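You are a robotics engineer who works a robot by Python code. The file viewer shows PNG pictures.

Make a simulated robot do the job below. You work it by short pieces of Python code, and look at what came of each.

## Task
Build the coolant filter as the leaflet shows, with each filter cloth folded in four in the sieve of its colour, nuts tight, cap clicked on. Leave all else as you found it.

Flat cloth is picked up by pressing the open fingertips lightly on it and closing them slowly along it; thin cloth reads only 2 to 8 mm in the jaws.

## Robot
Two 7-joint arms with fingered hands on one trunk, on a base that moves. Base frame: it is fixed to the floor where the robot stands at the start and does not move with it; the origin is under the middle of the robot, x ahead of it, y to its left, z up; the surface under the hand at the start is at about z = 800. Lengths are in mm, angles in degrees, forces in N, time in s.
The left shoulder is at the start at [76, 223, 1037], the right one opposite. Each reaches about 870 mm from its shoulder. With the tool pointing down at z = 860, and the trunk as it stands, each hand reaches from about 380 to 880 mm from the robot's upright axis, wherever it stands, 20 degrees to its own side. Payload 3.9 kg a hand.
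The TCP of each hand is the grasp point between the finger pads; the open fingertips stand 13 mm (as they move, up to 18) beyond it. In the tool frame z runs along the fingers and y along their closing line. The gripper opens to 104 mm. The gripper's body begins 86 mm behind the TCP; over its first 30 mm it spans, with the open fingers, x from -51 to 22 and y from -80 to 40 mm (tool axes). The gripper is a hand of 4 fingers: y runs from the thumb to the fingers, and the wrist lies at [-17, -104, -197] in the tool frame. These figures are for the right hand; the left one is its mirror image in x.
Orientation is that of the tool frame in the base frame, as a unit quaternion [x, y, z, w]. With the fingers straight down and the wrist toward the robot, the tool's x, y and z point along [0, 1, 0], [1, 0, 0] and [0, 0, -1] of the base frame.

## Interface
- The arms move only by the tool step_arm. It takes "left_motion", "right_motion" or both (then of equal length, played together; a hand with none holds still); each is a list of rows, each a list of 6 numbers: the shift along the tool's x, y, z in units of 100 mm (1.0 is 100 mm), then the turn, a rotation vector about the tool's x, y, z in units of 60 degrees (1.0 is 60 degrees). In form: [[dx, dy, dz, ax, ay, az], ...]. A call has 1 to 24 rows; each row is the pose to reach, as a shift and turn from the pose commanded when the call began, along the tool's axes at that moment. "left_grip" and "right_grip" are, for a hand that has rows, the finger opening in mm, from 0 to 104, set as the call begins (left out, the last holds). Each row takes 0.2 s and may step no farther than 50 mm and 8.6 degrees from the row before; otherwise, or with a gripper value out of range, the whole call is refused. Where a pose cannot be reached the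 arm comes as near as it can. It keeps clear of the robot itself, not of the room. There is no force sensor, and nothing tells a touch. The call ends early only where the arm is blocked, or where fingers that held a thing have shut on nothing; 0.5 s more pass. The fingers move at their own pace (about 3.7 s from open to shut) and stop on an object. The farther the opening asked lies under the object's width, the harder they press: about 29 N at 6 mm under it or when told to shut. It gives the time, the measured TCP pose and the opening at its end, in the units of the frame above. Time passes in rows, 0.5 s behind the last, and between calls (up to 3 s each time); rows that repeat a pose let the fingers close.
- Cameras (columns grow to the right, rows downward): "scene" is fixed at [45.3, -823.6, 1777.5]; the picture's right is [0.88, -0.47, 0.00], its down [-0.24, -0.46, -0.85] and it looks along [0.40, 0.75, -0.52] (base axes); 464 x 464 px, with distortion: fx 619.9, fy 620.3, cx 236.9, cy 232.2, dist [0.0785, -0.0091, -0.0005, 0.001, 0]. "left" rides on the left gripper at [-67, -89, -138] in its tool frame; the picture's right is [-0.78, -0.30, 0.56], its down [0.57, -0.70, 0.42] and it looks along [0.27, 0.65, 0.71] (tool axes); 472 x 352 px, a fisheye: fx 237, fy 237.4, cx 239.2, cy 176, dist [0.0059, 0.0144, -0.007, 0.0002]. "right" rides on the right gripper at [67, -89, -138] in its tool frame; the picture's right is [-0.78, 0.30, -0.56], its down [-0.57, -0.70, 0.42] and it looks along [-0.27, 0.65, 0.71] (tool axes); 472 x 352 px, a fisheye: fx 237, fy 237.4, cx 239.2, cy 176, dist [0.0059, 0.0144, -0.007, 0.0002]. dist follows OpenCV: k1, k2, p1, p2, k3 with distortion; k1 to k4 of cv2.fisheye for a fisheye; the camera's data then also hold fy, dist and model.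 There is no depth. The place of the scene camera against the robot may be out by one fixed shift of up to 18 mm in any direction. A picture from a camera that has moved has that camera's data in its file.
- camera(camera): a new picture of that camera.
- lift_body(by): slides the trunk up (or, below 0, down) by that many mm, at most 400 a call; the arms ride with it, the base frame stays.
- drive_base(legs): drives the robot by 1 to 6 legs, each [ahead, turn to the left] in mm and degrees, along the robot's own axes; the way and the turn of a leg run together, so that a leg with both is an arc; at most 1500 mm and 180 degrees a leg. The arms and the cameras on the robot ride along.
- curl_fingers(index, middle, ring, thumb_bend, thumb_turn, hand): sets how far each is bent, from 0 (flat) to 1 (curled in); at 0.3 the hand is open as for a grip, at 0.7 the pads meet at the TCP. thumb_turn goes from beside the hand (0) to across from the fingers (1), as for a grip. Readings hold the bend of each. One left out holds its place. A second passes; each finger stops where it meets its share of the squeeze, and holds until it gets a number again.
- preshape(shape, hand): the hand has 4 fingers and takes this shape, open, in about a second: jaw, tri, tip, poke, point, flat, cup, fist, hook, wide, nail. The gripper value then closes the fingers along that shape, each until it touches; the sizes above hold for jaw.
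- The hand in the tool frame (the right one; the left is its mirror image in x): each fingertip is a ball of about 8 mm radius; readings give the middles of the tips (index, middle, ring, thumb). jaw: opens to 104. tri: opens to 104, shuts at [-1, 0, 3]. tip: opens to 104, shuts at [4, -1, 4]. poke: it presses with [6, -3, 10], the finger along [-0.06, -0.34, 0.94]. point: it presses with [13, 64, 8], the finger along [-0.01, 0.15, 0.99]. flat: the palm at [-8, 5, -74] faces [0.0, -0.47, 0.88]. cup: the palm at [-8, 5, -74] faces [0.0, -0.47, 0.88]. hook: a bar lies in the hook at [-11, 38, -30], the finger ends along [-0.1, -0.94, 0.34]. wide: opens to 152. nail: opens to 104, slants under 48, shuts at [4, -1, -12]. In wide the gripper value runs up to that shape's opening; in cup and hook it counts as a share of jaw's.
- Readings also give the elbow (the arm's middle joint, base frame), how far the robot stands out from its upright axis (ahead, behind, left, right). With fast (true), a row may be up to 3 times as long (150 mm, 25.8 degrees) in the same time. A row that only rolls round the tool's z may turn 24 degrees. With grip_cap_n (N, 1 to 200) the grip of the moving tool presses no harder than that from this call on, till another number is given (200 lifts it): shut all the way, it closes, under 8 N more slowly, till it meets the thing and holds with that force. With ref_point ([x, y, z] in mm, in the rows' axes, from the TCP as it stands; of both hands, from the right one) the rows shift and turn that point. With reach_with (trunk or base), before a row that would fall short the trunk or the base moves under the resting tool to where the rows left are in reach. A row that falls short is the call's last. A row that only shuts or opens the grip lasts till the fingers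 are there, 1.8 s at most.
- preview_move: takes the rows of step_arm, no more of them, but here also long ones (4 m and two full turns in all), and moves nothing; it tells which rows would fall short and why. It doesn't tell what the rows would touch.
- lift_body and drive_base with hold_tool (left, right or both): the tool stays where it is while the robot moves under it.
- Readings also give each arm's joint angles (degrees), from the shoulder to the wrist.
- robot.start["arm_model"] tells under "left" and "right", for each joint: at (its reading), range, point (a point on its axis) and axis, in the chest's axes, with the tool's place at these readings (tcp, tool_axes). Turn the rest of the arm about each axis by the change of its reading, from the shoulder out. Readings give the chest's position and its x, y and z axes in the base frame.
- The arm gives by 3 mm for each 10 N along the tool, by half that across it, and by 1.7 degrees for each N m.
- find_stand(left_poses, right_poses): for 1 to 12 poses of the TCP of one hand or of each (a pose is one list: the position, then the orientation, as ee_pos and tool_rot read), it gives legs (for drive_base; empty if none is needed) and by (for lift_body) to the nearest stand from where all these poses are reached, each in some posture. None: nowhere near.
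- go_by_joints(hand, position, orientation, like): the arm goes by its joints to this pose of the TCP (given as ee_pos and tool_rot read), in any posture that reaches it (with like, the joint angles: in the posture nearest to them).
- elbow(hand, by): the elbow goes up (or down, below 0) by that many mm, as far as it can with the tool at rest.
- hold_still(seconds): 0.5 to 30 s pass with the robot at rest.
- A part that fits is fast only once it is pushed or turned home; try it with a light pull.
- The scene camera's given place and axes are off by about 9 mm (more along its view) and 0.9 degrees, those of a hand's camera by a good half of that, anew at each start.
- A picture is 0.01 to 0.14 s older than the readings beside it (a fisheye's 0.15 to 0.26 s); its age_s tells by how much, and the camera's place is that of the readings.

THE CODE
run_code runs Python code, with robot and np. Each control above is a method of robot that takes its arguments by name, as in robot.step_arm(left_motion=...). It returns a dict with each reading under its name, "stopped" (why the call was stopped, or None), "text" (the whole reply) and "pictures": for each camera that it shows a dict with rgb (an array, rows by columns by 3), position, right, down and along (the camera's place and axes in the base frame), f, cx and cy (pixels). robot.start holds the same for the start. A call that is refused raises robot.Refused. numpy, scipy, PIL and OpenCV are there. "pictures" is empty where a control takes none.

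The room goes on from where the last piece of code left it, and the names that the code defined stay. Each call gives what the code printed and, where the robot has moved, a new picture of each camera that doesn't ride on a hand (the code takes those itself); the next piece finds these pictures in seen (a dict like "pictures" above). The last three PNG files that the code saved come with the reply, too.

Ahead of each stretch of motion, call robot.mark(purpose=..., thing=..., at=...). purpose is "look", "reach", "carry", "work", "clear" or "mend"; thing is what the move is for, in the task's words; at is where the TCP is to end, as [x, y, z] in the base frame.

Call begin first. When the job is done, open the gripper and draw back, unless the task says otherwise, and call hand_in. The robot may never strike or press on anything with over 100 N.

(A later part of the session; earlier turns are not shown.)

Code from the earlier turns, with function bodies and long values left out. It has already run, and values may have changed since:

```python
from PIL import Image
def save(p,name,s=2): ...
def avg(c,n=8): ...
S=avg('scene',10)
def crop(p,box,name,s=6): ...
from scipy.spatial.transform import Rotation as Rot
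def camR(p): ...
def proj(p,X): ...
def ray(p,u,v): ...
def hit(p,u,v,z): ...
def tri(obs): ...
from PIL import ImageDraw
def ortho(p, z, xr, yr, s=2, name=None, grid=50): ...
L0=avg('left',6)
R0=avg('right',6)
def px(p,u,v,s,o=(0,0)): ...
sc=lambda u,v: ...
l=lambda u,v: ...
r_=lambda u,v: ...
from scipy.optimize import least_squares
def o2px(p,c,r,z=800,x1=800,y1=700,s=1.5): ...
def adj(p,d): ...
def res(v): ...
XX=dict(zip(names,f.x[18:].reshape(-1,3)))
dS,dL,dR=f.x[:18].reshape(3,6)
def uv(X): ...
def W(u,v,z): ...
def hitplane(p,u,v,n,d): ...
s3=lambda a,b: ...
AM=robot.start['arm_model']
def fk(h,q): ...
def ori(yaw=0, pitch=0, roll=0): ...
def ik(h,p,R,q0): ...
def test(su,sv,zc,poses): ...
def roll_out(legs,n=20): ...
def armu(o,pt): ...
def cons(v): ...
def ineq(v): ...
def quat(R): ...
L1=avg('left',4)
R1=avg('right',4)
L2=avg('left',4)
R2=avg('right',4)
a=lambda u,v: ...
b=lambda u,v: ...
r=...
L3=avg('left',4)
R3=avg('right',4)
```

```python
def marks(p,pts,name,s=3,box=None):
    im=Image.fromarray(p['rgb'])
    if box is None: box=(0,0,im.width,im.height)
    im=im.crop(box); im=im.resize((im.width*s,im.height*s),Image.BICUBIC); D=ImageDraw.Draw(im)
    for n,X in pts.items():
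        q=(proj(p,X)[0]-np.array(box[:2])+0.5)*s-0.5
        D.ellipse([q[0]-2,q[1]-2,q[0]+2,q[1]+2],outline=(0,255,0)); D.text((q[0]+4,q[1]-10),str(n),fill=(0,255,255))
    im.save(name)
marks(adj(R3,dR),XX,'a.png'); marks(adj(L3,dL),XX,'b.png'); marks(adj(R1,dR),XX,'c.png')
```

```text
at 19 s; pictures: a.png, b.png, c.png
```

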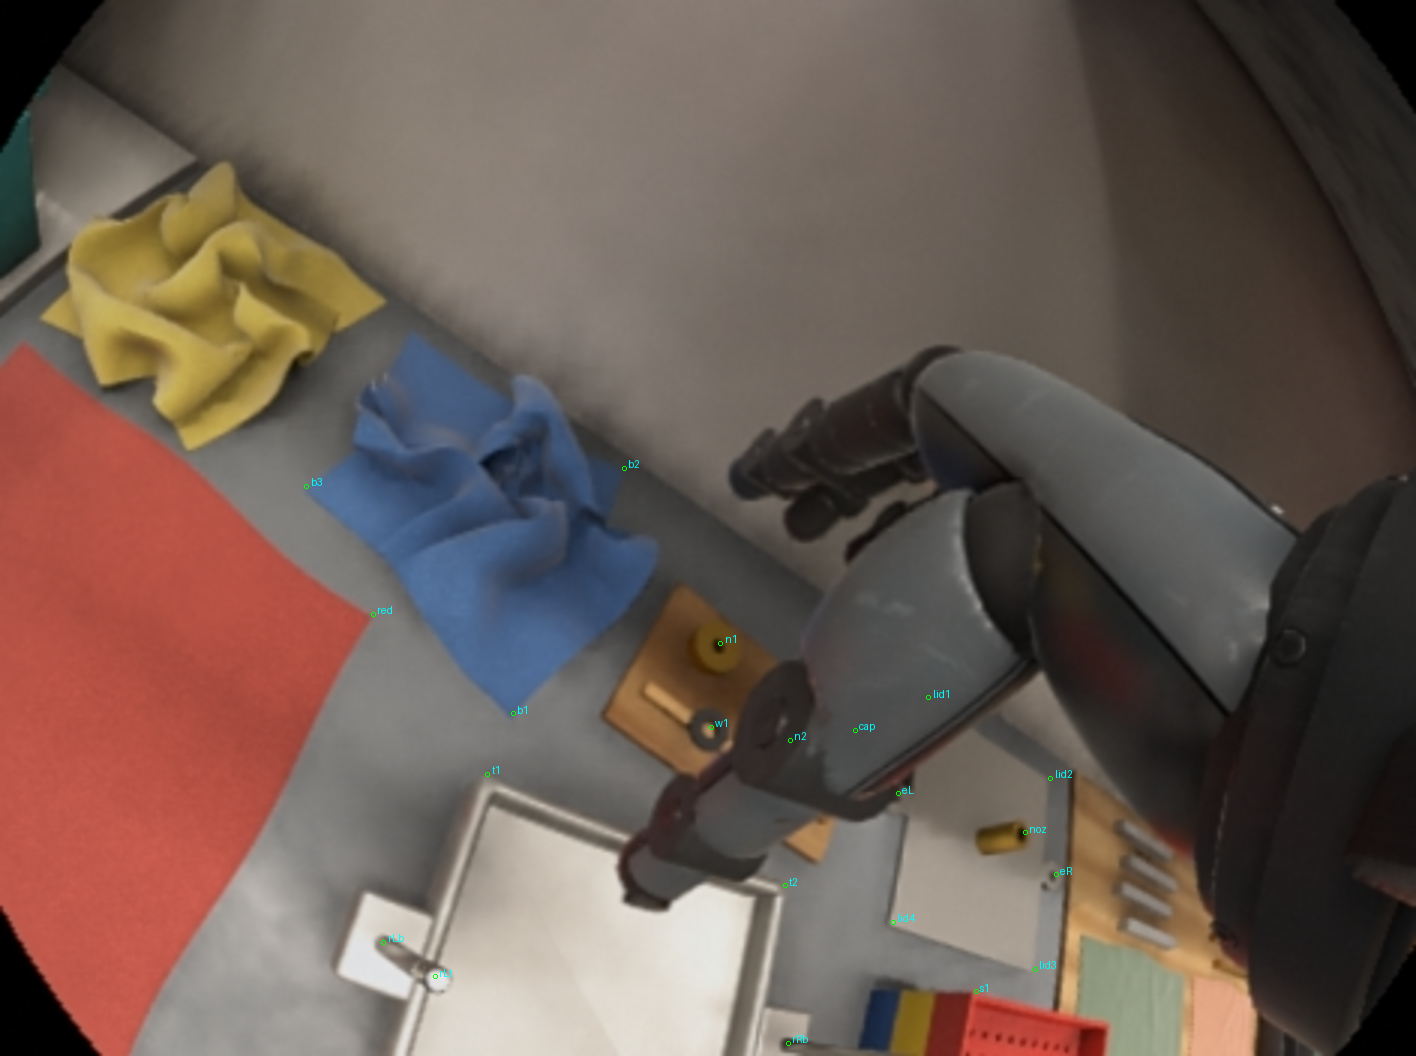

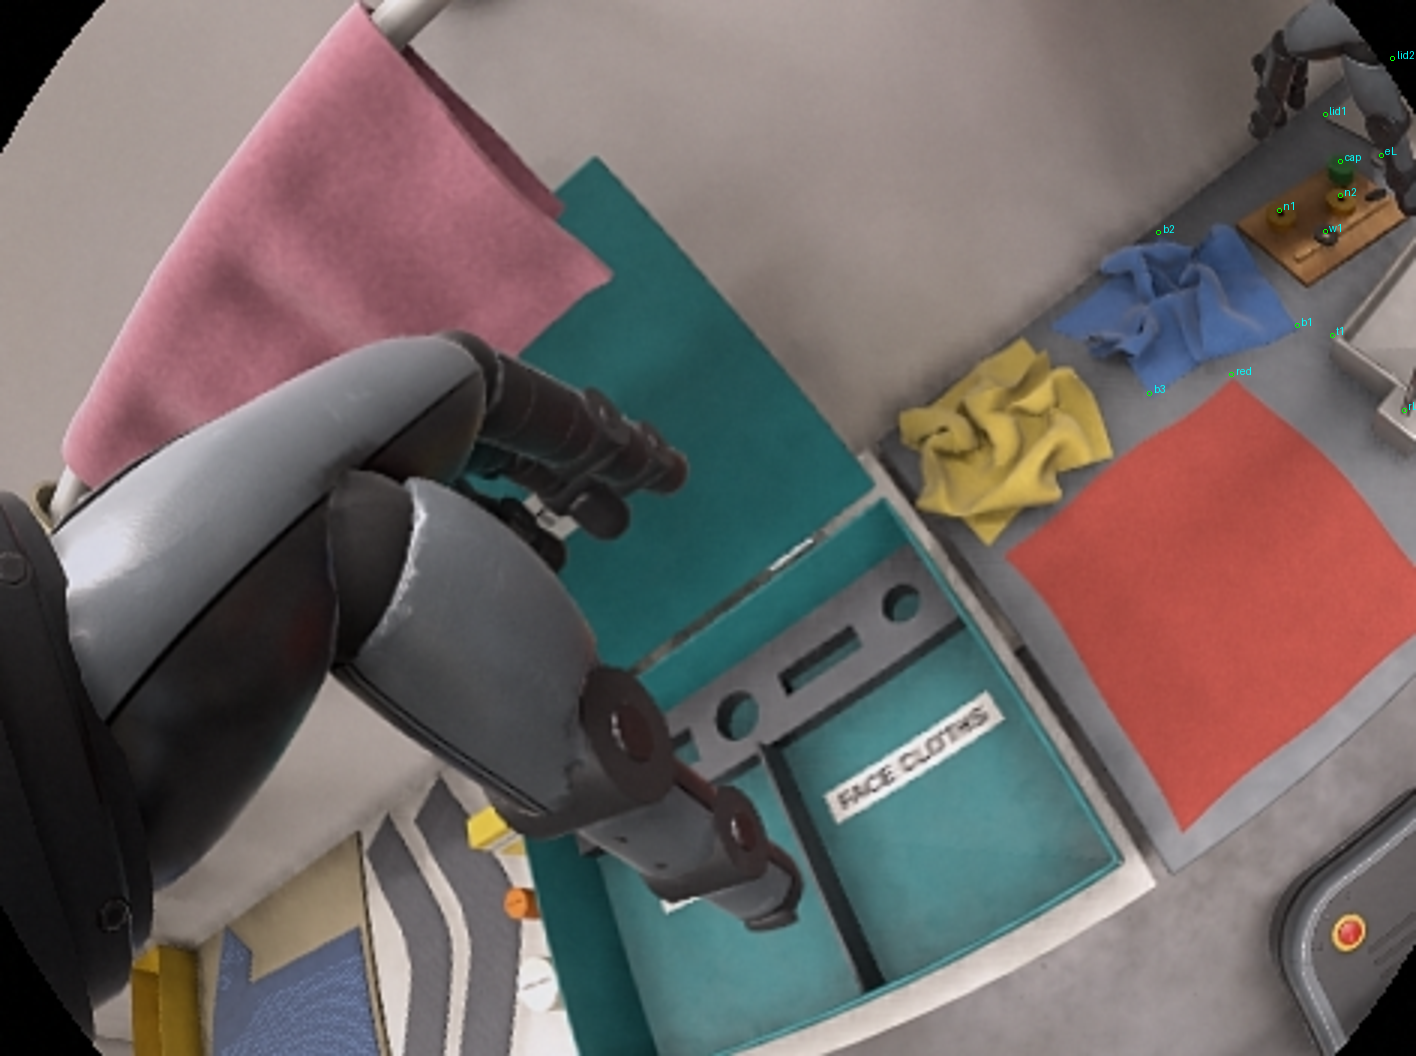

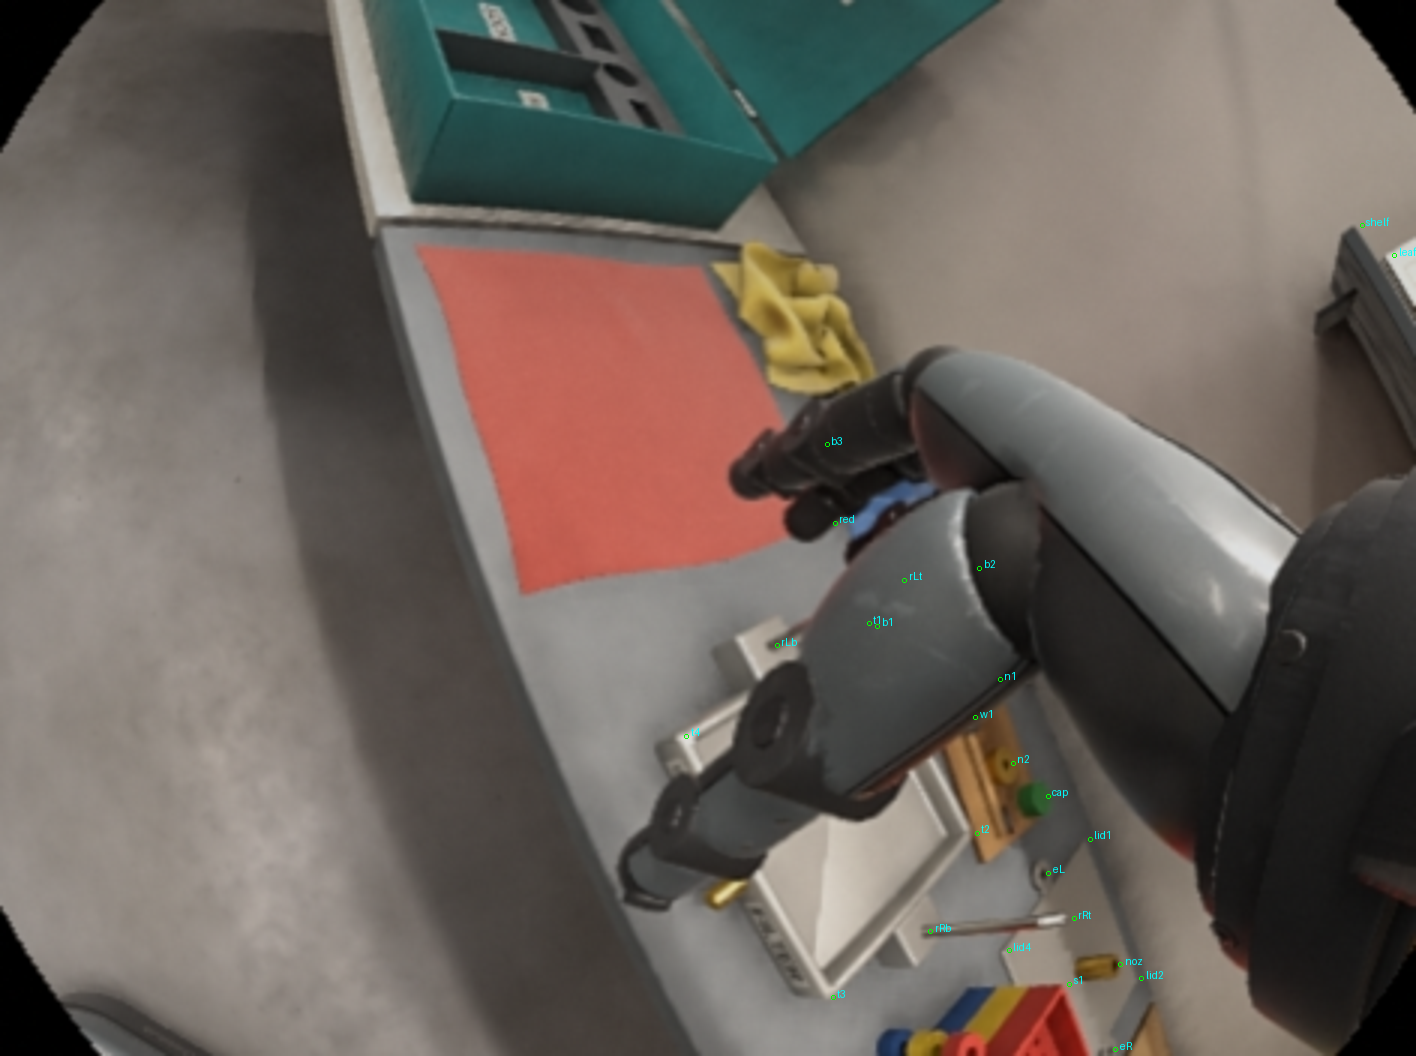

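```python
from scipy.spatial.transform import Slerp
from scipy.interpolate import PchipInterpolator
last=r
def meas(h,r=None):
    r=r or last; return np.array(r[h+'_ee_pos'],float),Rot.from_quat(r[h+'_tool_rot']).as_matrix()
CMD={h:meas(h) for h in('left','right')}
def ang(Ra,Rb): return np.degrees(np.linalg.norm(Rot.from_matrix(Ra.T@Rb).as_rotvec()))
def plan(wps,v=40,w=7,ease=True,n=None):
    # wps: {hand:[(p,R),...]} equal lengths; smooth path through them
    hs=list(wps); K=len(wps[hs[0]])
    P={h:[CMD[h]]+[(np.array(p,float),R) for p,R in wps[h]] for h in hs}
    seg=[max(1e-3,max(max(np.linalg.norm(P[h][i+1][0]-P[h][i][0])/v,ang(P[h][i][1],P[h][i+1][1])/w) for h in hs)) for i in range(K)]
    t=np.r_[0,np.cumsum(seg)]; T=t[-1]
    N=n or max(1,int(np.ceil(T+(1.0 if ease and T>1.5 else 0)-1e-6)))
    while True:
        if ease and N>=4:
            wt=np.ones(N); wt[0]=0.6; wt[-1]=0.4; 
        else: wt=np.ones(N)
        s=np.cumsum(wt)/wt.sum()*T; s[-1]=T
        out={}; ok=True
        for h in hs:
            f=PchipInterpolator(t,np.array([p for p,R in P[h]])); sl=Slerp(t,Rot.from_matrix([R for p,R in P[h]]))
            out[h]=[(f(x),sl(min(x,T)).as_matrix()) for x in s]
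            seq=[CMD[h]]+out[h]
            if any(np.linalg.norm(a[0]-b[0])>48 or ang(a[1],b[1])>max(8.3,w*1.1) for a,b in zip(seq,seq[1:])): ok=False
        if ok: return out
        N+=1
def rows(h,seq):
    p0,R0=CMD[h]
    return [[float(x) for x in np.r_[R0.T@(p-p0)/100,np.degrees(Rot.from_matrix(R0.T@R).as_rotvec())/60]] for p,R in seq]
def status(h):
    p,R=meas(h); return f"{h} p={p.round(1)} uv={uv(p)} err={(p-CMD[h][0]).round(1)} aerr={ang(R,CMD[h][1]):.1f} gap={last[h+'_finger_gap']} q={last[h+'_joint angles']} elbow={last[h+'_elbow']}"
def play(seqs,grip=None,quiet=False,**kw):
    global last
    hs=list(seqs); N=len(seqs[hs[0]]); i=0
    while i<N:
        k=min(24,N-i); a={}
        for h in hs:
            a[h+'_motion']=rows(h,seqs[h][i:i+k])
            if grip and h in grip and i==0: a[h+'_grip']=grip[h]
        last=robot.step_arm(**a,**kw)
        for h in hs: CMD[h]=seqs[h][i+k-1]
        if last['stopped']:
            print('STOPPED',last['stopped'])
            for h in hs: CMD[h]=meas(h)
            break
        i+=k
    if not quiet:
        for h in hs: print(status(h))
    return last
def go(h,wps,grip=None,v=40,w=7,n=None,hold=0,**kw):
    if isinstance(wps,tuple): wps=[wps]
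    s=plan({h:wps},v,w,n=n); s[h]+= [s[h][-1]]*hold
    return play(s,None if grip is None else {h:grip},**kw)
def go2(wl,wr,grip=None,v=40,w=7,n=None,hold=0,**kw):
    s=plan({'left':wl,'right':wr},v,w,n=n)
    for h in s: s[h]+=[s[h][-1]]*hold
    return play(s,grip,**kw)
def prev(wps,v=40,w=7):
    s=plan(wps,v,w); a={}
    for h in s:
        q=s[h] if len(s[h])<=24 else [s[h][int(round(i))] for i in np.linspace(0,len(s[h])-1,24)]
        a[h+'_motion']=rows(h,q)
    print(len(s[h]),'rows;',robot.preview_move(**a)['text'])
PICS={}
def shot(c,key=None,n=4):
    p=avg(c,n)
    if c!='scene':
        p['tcp']=meas(c); p['tips']=np.array(last[c+'_fingertips'])
    if key: PICS[key]=p
    return p
def cal(p,c): return adj(p,{'scene':dS,'left':dL,'right':dR}[c])
prev({'right':[([385,250,995],ori(12.5)),([378,-18,935],ori(8.4))]})
robot.mark(purpose="reach",thing="red sieve",at=[378,-18,870])
go('right',([372,247,985],ori(12.5)),grip=30)
print(last['right_fingertips'])
p=shot('right','R4'); marks(cal(p,'right'),XX,'a.png')
```

```text
13 rows; right hand would fall short: row 13 (row 13: joint 7 at its end (1 is at the shoulder); short by 15.0 mm and 0.0 degrees; another posture of the arm reaches the last pose; with reach_with the robot looks for a place from which the rows are in reach)
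right fingertips at the last pose, as now bent (base frame): [[434.0, 3.0, 933.0], [438.0, -20.0, 932.0], [442.0, -43.0, 936.0], [318.0, -26.0, 935.0]]
right p=[370.9 247.7 985.7] uv=[399.4 198.6 985.7] err=[-1.1  0.7  0.7] aerr=0.2 gap=30.9 q=[73.9, 90.1, -64.0, 132.8, -109.4, 65.7, -118.5] elbow=[155.2, -109.0, 1232.0]
[[9.3, 20.7, 4.0], [-11.0, 22.8, 4.1], [-31.5, 22.7, 1.3], [0.3, -24.1, 3.0]]
at 20 s; pictures: scene, a.png
```

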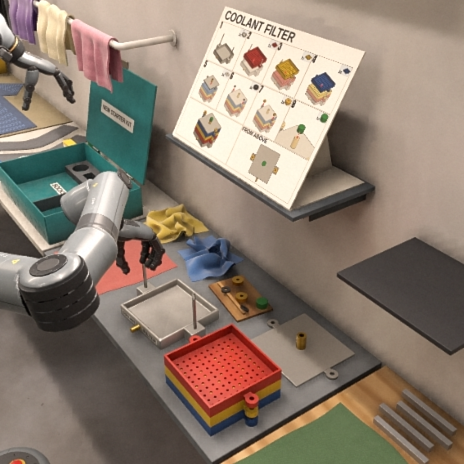

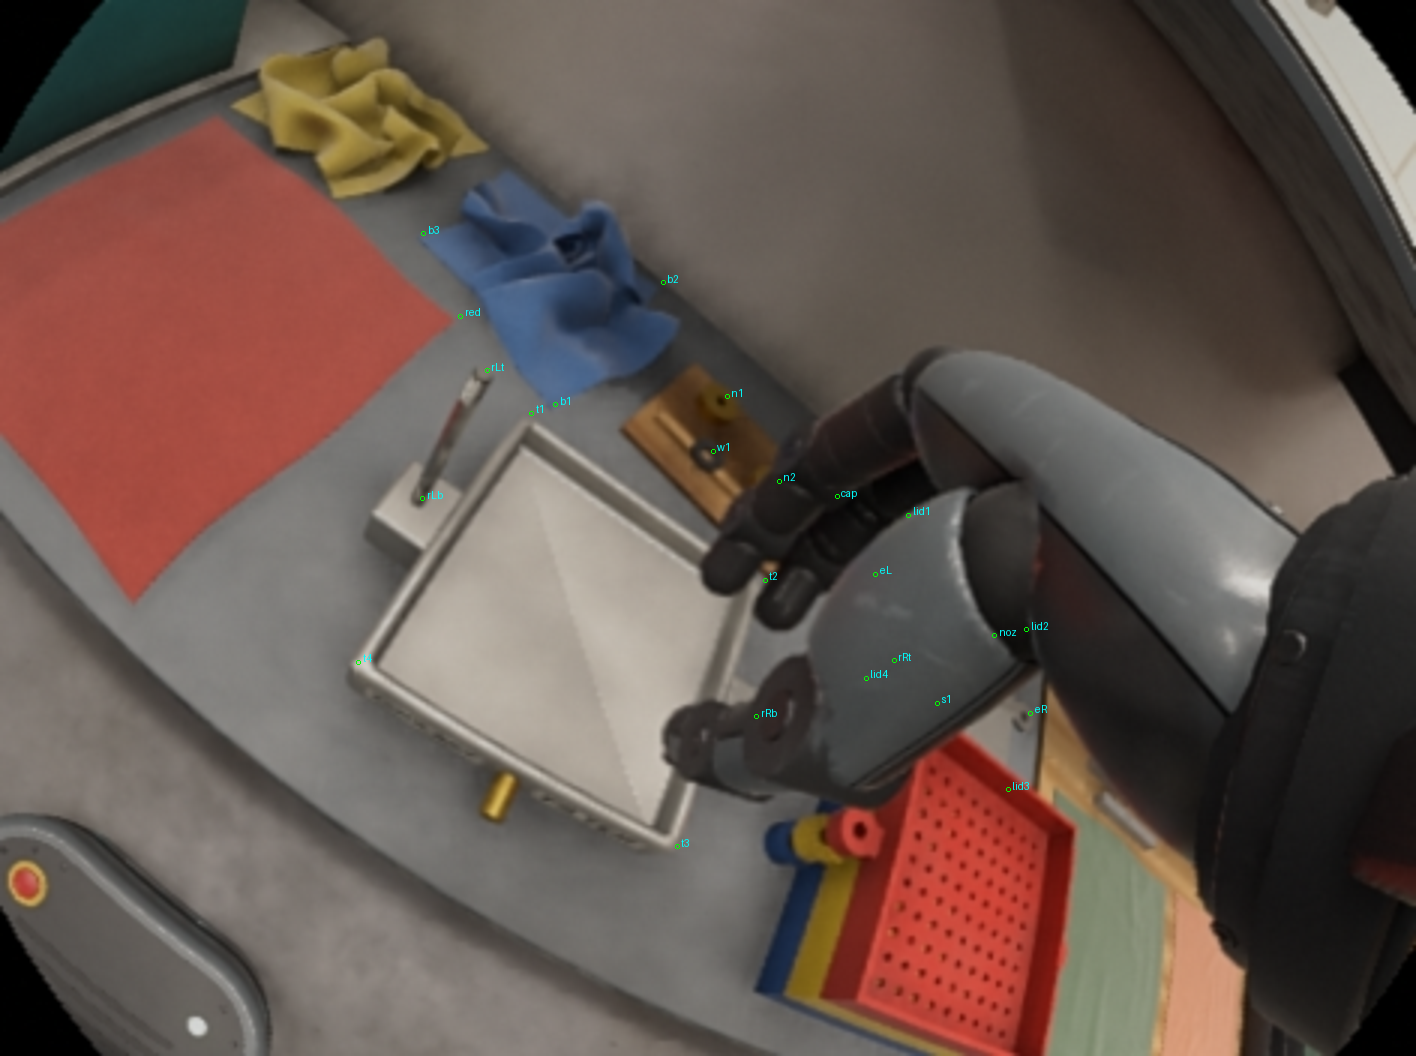

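```python
def chest():
    return np.array(last['chest position'],float),np.array(last['chest axes'],float).T
def ikw(h,p,R,q0,sw=None,dz=0):
    c,Rb=chest(); c=c+[0,0,dz]; pl=Rb.T@(np.array(p,float)-c); Rl=Rb.T@R
    rg=np.array(AM[h]['range'])
    def f(q):
        a,b,pts=fk(h,q)
        e=np.r_[a-pl,Rot.from_matrix(b@Rl.T).as_rotvec()*300,0.005*(q-q0)]
        if sw is not None: e=np.r_[e,0.1*((Rb@pts[3]+c)[2]-sw)]
        return e
    s=least_squares(f,np.clip(q0,rg[:,0]+3.1,rg[:,1]-3.1),bounds=(rg[:,0]+3,rg[:,1]-3),max_nfev=40)
    return s.x,np.linalg.norm(s.fun[:6]),Rb@fk(h,s.x)[2][3]+c
qa=np.array(last['right_joint angles']); qb=qa+np.array([0,0,0,0,180,-2*qa[5],180])
for n,p,yaw in [('stack',(378,-18,870),8.4),('stackhi',(378,-18,960),8.4),('stacklo',(378,-18,820),8.4),('tray',(372,247,850),12.5),('lid',(671,23,830),8.4),('lid-25',(671,23,830),-25),('clNR',W(375,400,815),7),('fold2',W(420,500,815),97),('rodR',(474,164,930),60),('rodR',(474,164,930),-60)]:
    for q0 in (qa,qb):
        for ez in (1000,1100,1230):
            q,e,el=ikw('right',p,ori(yaw),q0,ez); print(n,yaw,round(e,1),q.round(0),el.round(0))
```

```text
stack 8.4 7.9 [ 118.  129. -144.  116. -102.   31. -169.] [ -21. -143. 1205.]
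stack 8.4 7.6 [ 118.  128. -144.  116. -102.   31. -169.] [ -19. -143. 1207.]
stack 8.4 3.7 [  86.  121. -118.  117.  -93.   22. -169.] [   2. -139. 1248.]
stack 8.4 2.0 [ 108.  129. -144.  135.   46.  -29.   44.] [ -30. -141. 1215.]
stack 8.4 1.1 [ 108.  128. -144.  134.   45.  -29.   45.] [ -29. -141. 1215.]
stack 8.4 0.0 [  99.  126. -137.  135.   43.  -26.   49.] [ -20. -140. 1230.]
stackhi 8.4 20.4 [ 121.  135. -129.  122.  -99.   49. -169.] [ -44. -139. 1192.]
stackhi 8.4 18.7 [ 111.  133. -122.  122.  -95.   45. -169.] [ -42. -139. 1213.]
stackhi 8.4 17.7 [  94.  130. -109.  122.  -90.   39. -169.] [ -37. -135. 1244.]
stackhi 8.4 1.9 [ 130.  144. -141.  139.   65.  -56.   24.] [ -63. -131. 1145.]
stackhi 8.4 0.6 [ 130.  144. -140.  139.   65.  -56.   24.] [ -65. -131. 1146.]
stackhi 8.4 0.0 [  99.  134. -116.  141.   70.  -41.   31.] [ -58. -133. 1230.]
stacklo 8.4 1.4 [ 106.  116. -144.  112. -100.   15. -164.] [  29. -141. 1237.]
stacklo 8.4 0.8 [ 106.  116. -144.  112. -100.   15. -164.] [  30. -141. 1237.]
stacklo 8.4 0.0 [ 106.  115. -144.  111. -100.   15. -164.] [  32. -141. 1237.]
stacklo 8.4 0.4 [  94.  116. -144.  126.   13.  -16.   79.] [  22. -142. 1237.]
stacklo 8.4 0.2 [  94.  116. -144.  126.   13.  -16.   79.] [  22. -142. 1237.]
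stacklo 8.4 0.0 [  94.  116. -144.  126.   13.  -16.   80.] [  23. -142. 1237.]
tray 12.5 0.0 [  13.   57.  -22.  130. -144.   77. -137.] [ 105.  -89. 1000.]
tray 12.5 0.0 [  34.   74.  -45.  130. -137.   67. -120.] [ 154. -110. 1100.]
tray 12.5 0.0 [  86.   79. -100.  130. -135.   53.  -97.] [ 205.  -75. 1230.]
tray 12.5 0.0 [ 13.  59. -44. 139.  17. -77.  62.] [ 100.  -91. 1000.]
tray 12.5 0.7 [ 34.  75. -65. 141.  21. -68.  79.] [ 145. -113. 1094.]
tray 12.5 0.0 [  89.   80. -124.  141.   17.  -53.  106.] [ 199.  -80. 1230.]
lid 8.4 38.8 [  62.   66.  -77.   57.  -94.   33. -169.] [ 230.  -56. 1136.]
lid 8.4 38.6 [  65.   66.  -81.   57.  -91.   32. -169.] [ 232.  -55. 1143.]
lid 8.4 38.6 [  68.   67.  -87.   58.  -88.   30. -169.] [ 235.  -53. 1152.]
lid 8.4 0.0 [ 39.  37. -12.  62.  40. -61.   2.] [ 221.   13. 1000.]
lid 8.4 0.0 [ 54.  61. -63.  67.  71. -40.  20.] [ 228.  -50. 1100.]
lid 8.4 0.1 [  96.   51. -140.   62.  146.  -14.   -3.] [ 284.   33. 1225.]
lid-25 -25 0.1 [  41.   38.   -4.   56. -161.   66. -153.] [ 226.    9. 1011.]
lid-25 -25 0.0 [  56.   56.  -54.   52. -126.   54. -136.] [ 244.  -30. 1100.]
lid-25 -25 0.2 [  95.   51. -144.   51.  -59.   25. -134.] [ 284.   30. 1216.]
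lid-25 -25 0.0 [ 40.  37. -24.  64.  20. -67.  48.] [ 223.   16. 1000.]
lid-25 -25 0.0 [ 57.  59. -70.  70.  47. -54.  71.] [ 238.  -38. 1100.]
lid-25 -25 0.0 [  97.   52. -144.   73.   76.  -24.   95.] [ 282.   30. 1230.]
clNR 7 0.0 [  48.   30.  -63.  116. -159.   95. -102.] [ 246.   70. 1000.]
clNR 7 0.0 [  71.   34.  -81.  113. -144.   86.  -83.] [ 296.   91. 1100.]
clNR 7 0.0 [ 101.   28. -105.  110. -127.   68.  -63.] [ 304.  164. 1230.]
clNR 7 0.0 [ 50.  31. -84. 122.  14. -95.  98.] [ 245.   67. 1000.]
clNR 7 0.0 [  72.   35. -100.  125.   27.  -86.  116.] [ 295.   85. 1100.]
clNR 7 0.0 [ 101.   29. -120.  126.   39.  -69.  137.] [ 304.  154. 1230.]
fold2 97 2.9 [ 118.    9. -127.   82. -161.  -19.  -82.] [ 263.  268. 1278.]
fold2 97 1.9 [ 118.    9. -127.   82. -161.  -19.  -82.] [ 262.  268. 1279.]
fold2 97 0.5 [ 119.    9. -127.   82. -161.  -19.  -82.] [ 262.  268. 1280.]
fold2 97 0.0 [ 52.  21. -63.  97.  66. -61. -16.] [ 255.  119. 1000.]
fold2 97 0.0 [ 73.  29. -84.  99.  81. -41.  -9.] [ 300.  116. 1100.]
fold2 97 0.0 [ 102.   24. -112.   97.  114.  -15.  -16.] [ 302.  183. 1230.]
rodR 60 104.0 [ 123.   79. -144.  114.  -95.   10. -169.] [ 177.  -58. 1317.]
rodR 60 104.0 [ 123.   79. -144.  114.  -95.   10. -169.] [ 177.  -57. 1317.]
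rodR 60 104.0 [ 123.   79. -144.  114.  -95.   10. -169.] [ 177.  -57. 1318.]
rodR 60 0.0 [ 20.  52.  -8. 116.  75. -81. -18.] [ 137.  -72. 1000.]
rodR 60 0.0 [ 28.  75. -25. 116.  90. -61. -16.] [ 136. -119. 1100.]
rodR 60 0.0 [ 77.  92. -84. 118. 109. -38. -20.] [ 149. -112. 1230.]
rodR -60 2.1 [  55.   61.  -47.  104. -135.  112.  -74.] [ 231.  -50. 1114.]
rodR -60 0.3 [  56.   62.  -48.  104. -134.  112.  -74.] [ 232.  -50. 1117.]
rodR -60 0.0 [  88.   69.  -88.  102. -113.   94.  -62.] [ 242.  -36. 1230.]
rodR -60 2.1 [  56.   64.  -61.  121.   50. -112.  127.] [ 226.  -56. 1114.]
rodR -60 0.3 [  57.   64.  -62.  121.   50. -112.  128.] [ 227.  -56. 1117.]
rodR -60 0.0 [ 89.  71. -97. 123.  66. -95. 138.] [ 236.  -44. 1230.]
at 20 s; pictures: none, as the robot has not moved
```

```python
def fkw(h,q):
    c,Rb=chest(); p,R,pts=fk(h,q); return Rb@p+c,Rb@R,[Rb@x+c for x in pts]
q0=np.array([10,65,10,125,70,-85,30.])
for z in (820,870,960,1000):
  for ez in (1020,1080,1140):
    q,e,el=ikw('right',(378,-18,z),ori(8.4),q0,ez); print(z,round(e,1),q.round(0),el.round(0))
qt,e,el=ikw('right',(360,-20,990),ori(8.4),q0,1130); print(qt.round(0),e)
for s in np.linspace(0,1,13):
    p,R,pts=fkw('right',qa+(qt-qa)*s)
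    print(round(s,2),uv(p).round(0),'z-axis',R[:,2].round(2),'cam',uv(p+R@[67,-89,-138]).round(0),'wrist',uv(pts[5]).round(0),'elb',uv(pts[3]).round(0))
```

```text
820 0.0 [-30.  57.   9. 128.  44. -55.  20.] [ -68. -116. 1020.]
820 0.0 [-35.  71.   7. 128.  45. -45.  30.] [ -56. -143. 1080.]
820 0.0 [-41.  84.   7. 127.  42. -35.  43.] [ -34. -155. 1140.]
870 0.0 [-29.  57.  17. 133.  49. -63.  19.] [ -65. -116. 1020.]
870 0.0 [-36.  69.  18. 132.  52. -53.  27.] [ -62. -141. 1080.]
870 0.0 [-45.  81.  21. 132.  53. -43.  35.] [ -51. -153. 1140.]
960 0.0 [-23.  58.  29. 137.  60. -78.  19.] [ -40. -121. 1020.]
960 0.0 [-33.  68.  33. 136.  65. -67.  24.] [ -54. -143. 1080.]
960 0.0 [-46.  78.  40. 136.  68. -57.  28.] [ -60. -152. 1140.]
1000 0.0 [-18.  58.  33. 137.  64. -85.  19.] [ -19. -123. 1020.]
1000 0.0 [-29.  69.  38. 137.  70. -74.  23.] [ -42. -145. 1080.]
1000 0.0 [-44.  78.  46. 136.  75. -63.  27.] [ -55. -153. 1140.]
[-47.  74.  47. 139.  73. -63.  25.] 0.0007946893208193276
0.0 [399. 199. 986.] z-axis [-0. -0. -1.] cam [ 305.  258. 1124.] wrist [ 297.  173. 1182.] elb [ 140. -127. 1232.]
0.08 [ 358.  280. 1006.] z-axis [-0.23  0.42 -0.88] cam [ 299.  277. 1173.] wrist [ 289.  176. 1191.] elb [ 139. -132. 1212.]
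0.17 [ 332.  339. 1062.] z-axis [-0.36  0.75 -0.55] cam [ 310.  269. 1223.] wrist [ 284.  172. 1201.] elb [ 134. -136. 1191.]
0.25 [ 332.  366. 1137.] z-axis [-0.33  0.94 -0.1 ] cam [ 336.  237. 1259.] wrist [ 283.  161. 1212.] elb [ 125. -140. 1171.]
0.33 [ 357.  355. 1211.] z-axis [-0.11  0.94  0.33] cam [ 365.  188. 1270.] wrist [ 285.  144. 1222.] elb [ 112. -144. 1152.]
0.42 [ 402.  310. 1265.] z-axis [0.24 0.76 0.6 ] cam [ 388.  134. 1255.] wrist [ 290.  121. 1228.] elb [  94. -148. 1135.]
0.5 [ 452.  240. 1285.] z-axis [0.6  0.47 0.65] cam [ 396.   85. 1221.] wrist [ 294.   93. 1230.] elb [  73. -151. 1121.]
0.58 [ 492.  159. 1270.] z-axis [0.88 0.14 0.46] cam [ 387.   48. 1180.] wrist [ 296.   61. 1228.] elb [  49. -152. 1111.]
0.67 [ 513.   79. 1224.] z-axis [ 0.99 -0.13  0.1 ] cam [ 364.   26. 1144.] wrist [ 295.   28. 1222.] elb [  22. -153. 1104.]
0.75 [ 507.   13. 1160.] z-axis [ 0.9  -0.28 -0.32] cam [ 334.   16. 1122.] wrist [ 291.   -4. 1214.] elb [  -7. -152. 1103.]
0.83 [ 474.  -34. 1092.] z-axis [ 0.67 -0.3  -0.69] cam [ 304.   11. 1114.] wrist [ 281.  -35. 1204.] elb [ -36. -149. 1106.]
0.92 [ 421.  -60. 1032.] z-axis [ 0.34 -0.19 -0.92] cam [ 281.    7. 1118.] wrist [ 267.  -62. 1194.] elb [ -66. -144. 1115.]
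1.0 [355. -66. 990.] z-axis [-0. -0. -1.] cam [ 264.   -0. 1128.] wrist [ 250.  -84. 1187.] elb [ -94. -138. 1130.]
at 20 s; pictures: none, as the robot has not moved
```

```python
robot.mark(purpose="reach",thing="red sieve",at=[378,-18,870])
go('right',([352,110,1015],ori(10)))
shot('right','R5')
qt,e,el=ikw('right',(366,-20,1000),ori(8.4),q0,1130)
try:
    last=robot.go_by_joints(hand='right',position=[366,-20,1000],orientation=quat(ori(8.4)),like=[float(x) for x in qt])
    print(last['stopped'],last['time_s']); CMD['right']=meas('right'); print(status('right'))
except robot.Refused as e: print(e)
p=shot('right','R6'); marks(cal(p,'right'),XX,'a.png'); marks(cal(PICS['R5'],'right'),XX,'b.png')
```

```text
right p=[ 352.2  110.3 1016.1] uv=[ 363.4   64.7 1016.1] err=[0.2 0.3 1.1] aerr=0.3 gap=29.2 q=[70.6, 126.7, -69.5, 135.7, -86.4, 45.3, -150.0] elbow=[-17.9, -125.0, 1282.9]
None 26.4
right p=[365.9 -20.  999.8] uv=[360.4 -66.3 999.8] err=[0. 0. 0.] aerr=0.0 gap=29.6 q=[-41.6, 73.5, 46.0, 137.9, 74.0, -66.6, 24.9] elbow=[-65.0, -149.9, 1120.1]
at 26 s; pictures: scene, a.png, b.png
```

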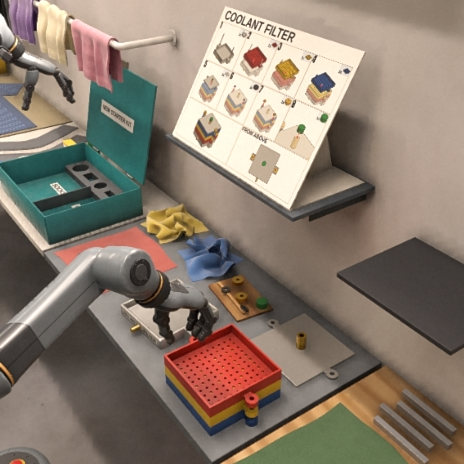

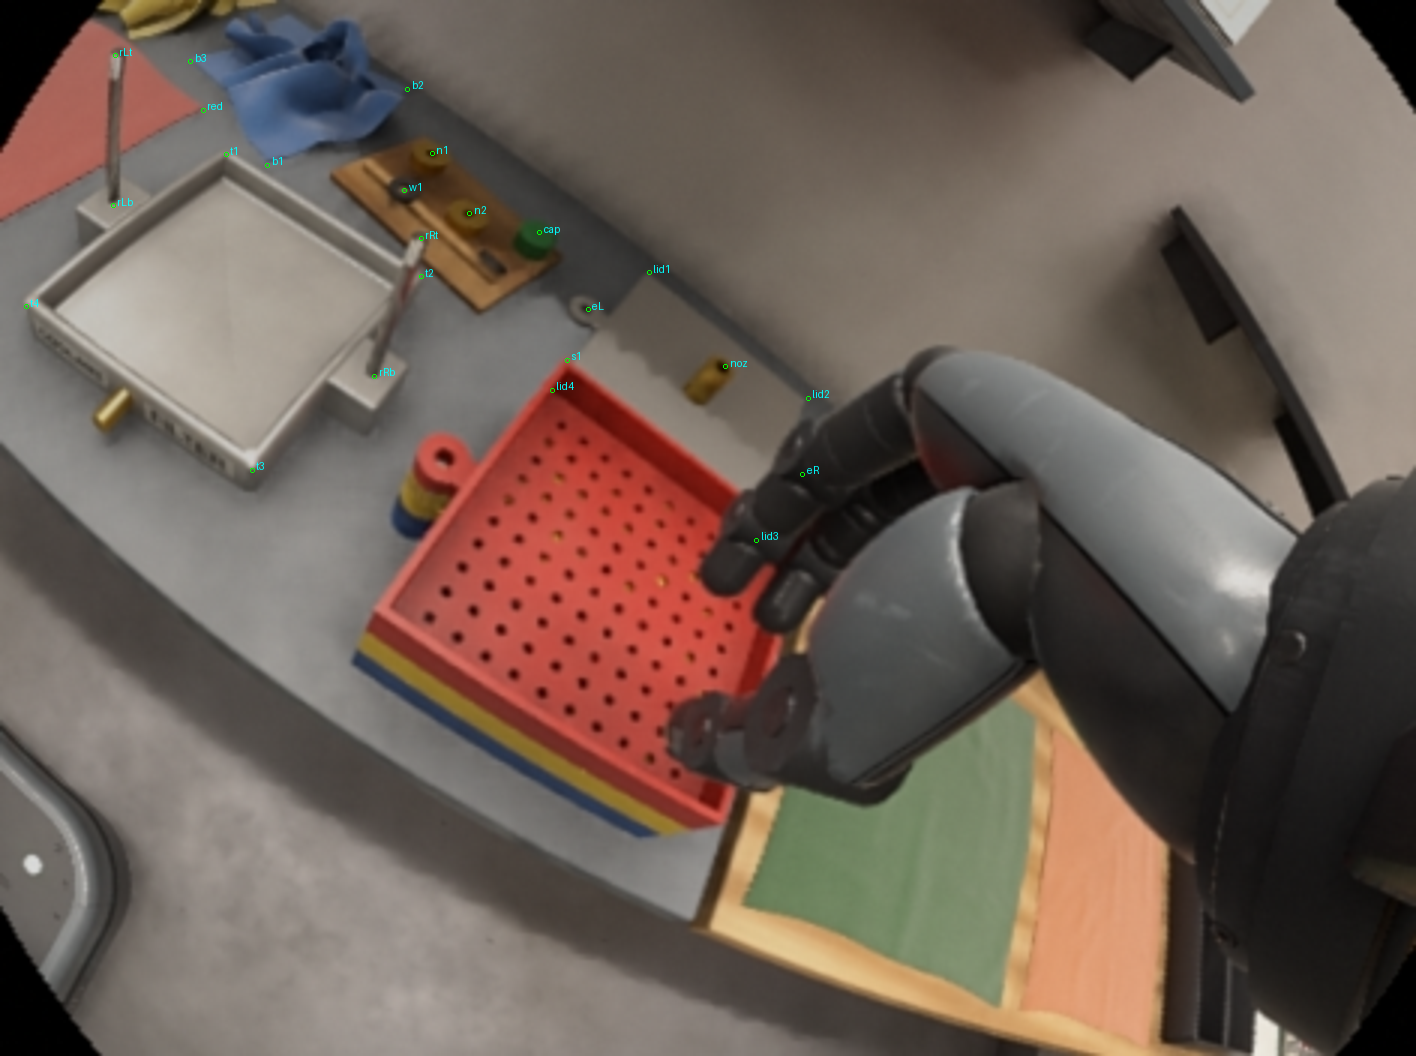

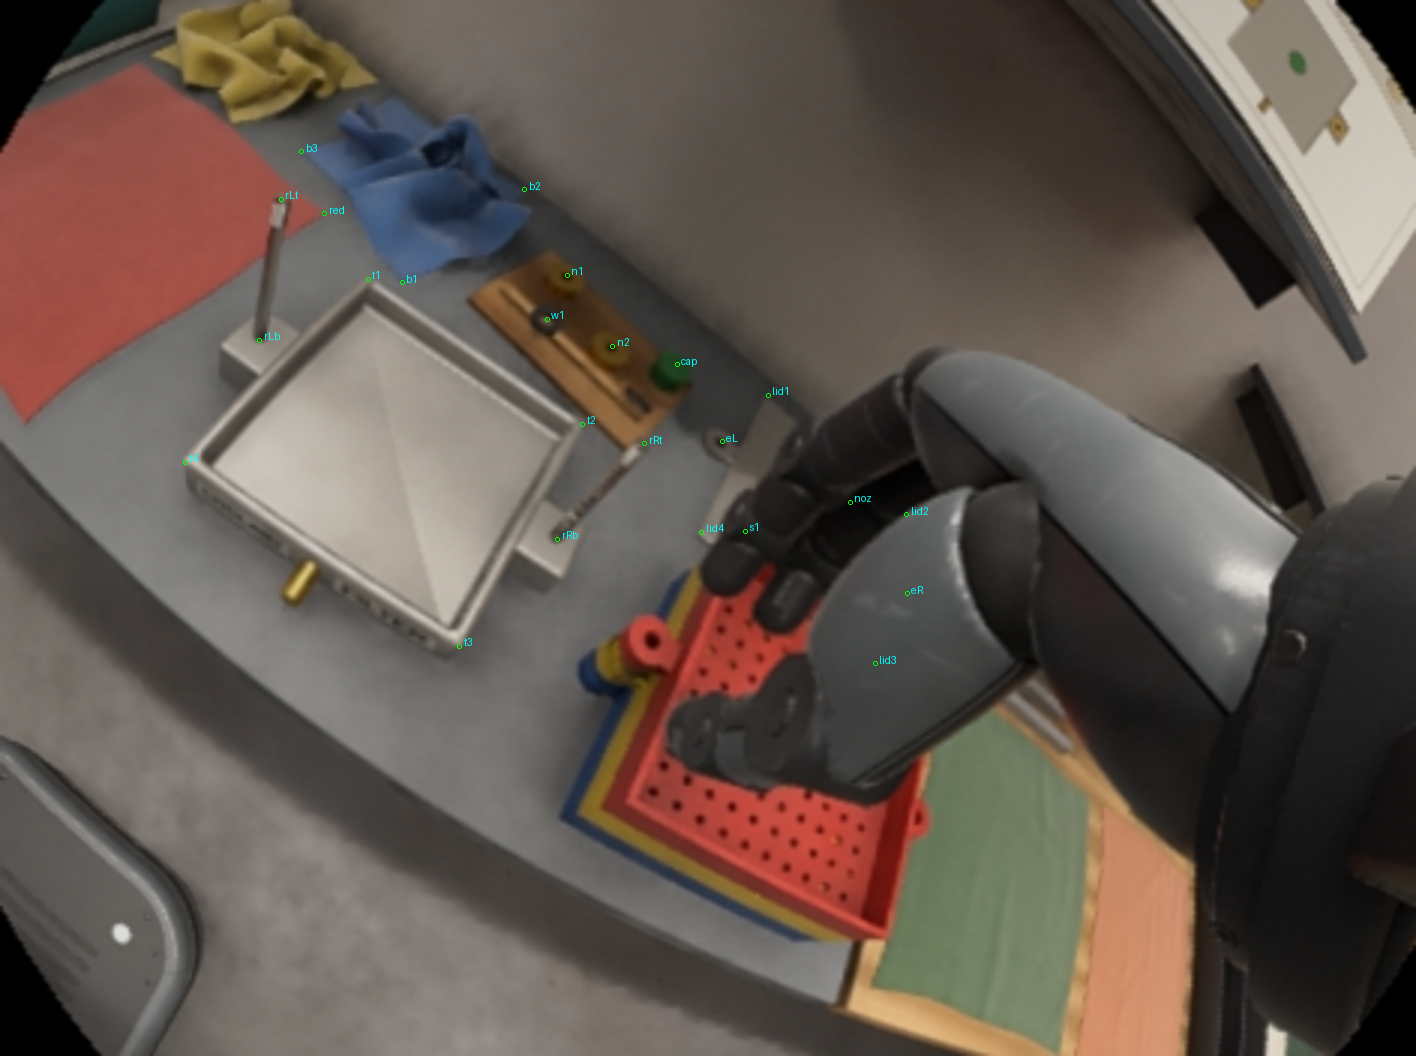

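```python
PICS.update(R0=R0,R1=R1,R3=R3,L0=L0,L1=L1,L3=L3,S0=S,S2=avg('scene',1))
def tiles(items,name,half=14,s=10,cols=5,gain=1.0):
    # items: (label,pic,(u,v)); ticks every 5 px, labelled in picture pixels
    T=(2*half)*s; rowsn=(len(items)+cols-1)//cols
    out=Image.new('RGB',(T*min(cols,len(items)),T*rowsn))
    for k,(lab,p,c) in enumerate(items):
        x0=int(round(c[0]))-half; y0=int(round(c[1]))-half
        im=Image.fromarray(np.clip(p['rgb']*gain,0,255).astype(np.uint8)).crop((x0,y0,x0+2*half,y0+2*half)).resize((T,T),Image.BICUBIC); D=ImageDraw.Draw(im,'RGBA')
        st=5 if half<25 else 10
        for x in range(x0,x0+2*half):
            if x%st==0: D.line([((x-x0+.5)*s,0),((x-x0+.5)*s,8)],fill=(0,255,255,255)); D.text(((x-x0+.5)*s+2,8),str(x),fill=(0,255,255,255))
        for y in range(y0,y0+2*half):
            if y%st==0: D.line([(0,(y-y0+.5)*s),(8,(y-y0+.5)*s)],fill=(0,255,255,255)); D.text((9,(y-y0+.5)*s-4),str(y),fill=(0,255,255,255))
        for q in np.atleast_2d(c if np.ndim(c)>1 else [c]):
            a,b=(q[0]-x0+.5)*s,(q[1]-y0+.5)*s; D.ellipse([a-2,b-2,a+2,b+2],outline=(0,255,0,255))
        D.text((T-90,T-14),lab,fill=(255,255,0,255)); D.rectangle([0,0,T-1,T-1],outline=(0,0,0,255))
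        out.paste(im,((k%cols)*T,(k//cols)*T))
    out.save(name)
it=[]
for k,n in [('R3','rLt'),('R4','rLt'),('R5','rLt'),('R5','rRt'),('R6','rRt'),('R1','rRt')]:
    it.append((k+n,PICS[k],proj(cal(PICS[k],'right'),XX[n])[0]))
it+= [('R4ear',PICS['R4'],(284,277)),('R5ear',PICS['R5'],(216,213)),('R6ear',PICS['R6'],(146,153)),('L0',L0,(324,282))]
tiles(it,'a.png')
```

```text
at 26 s; pictures: a.png
```

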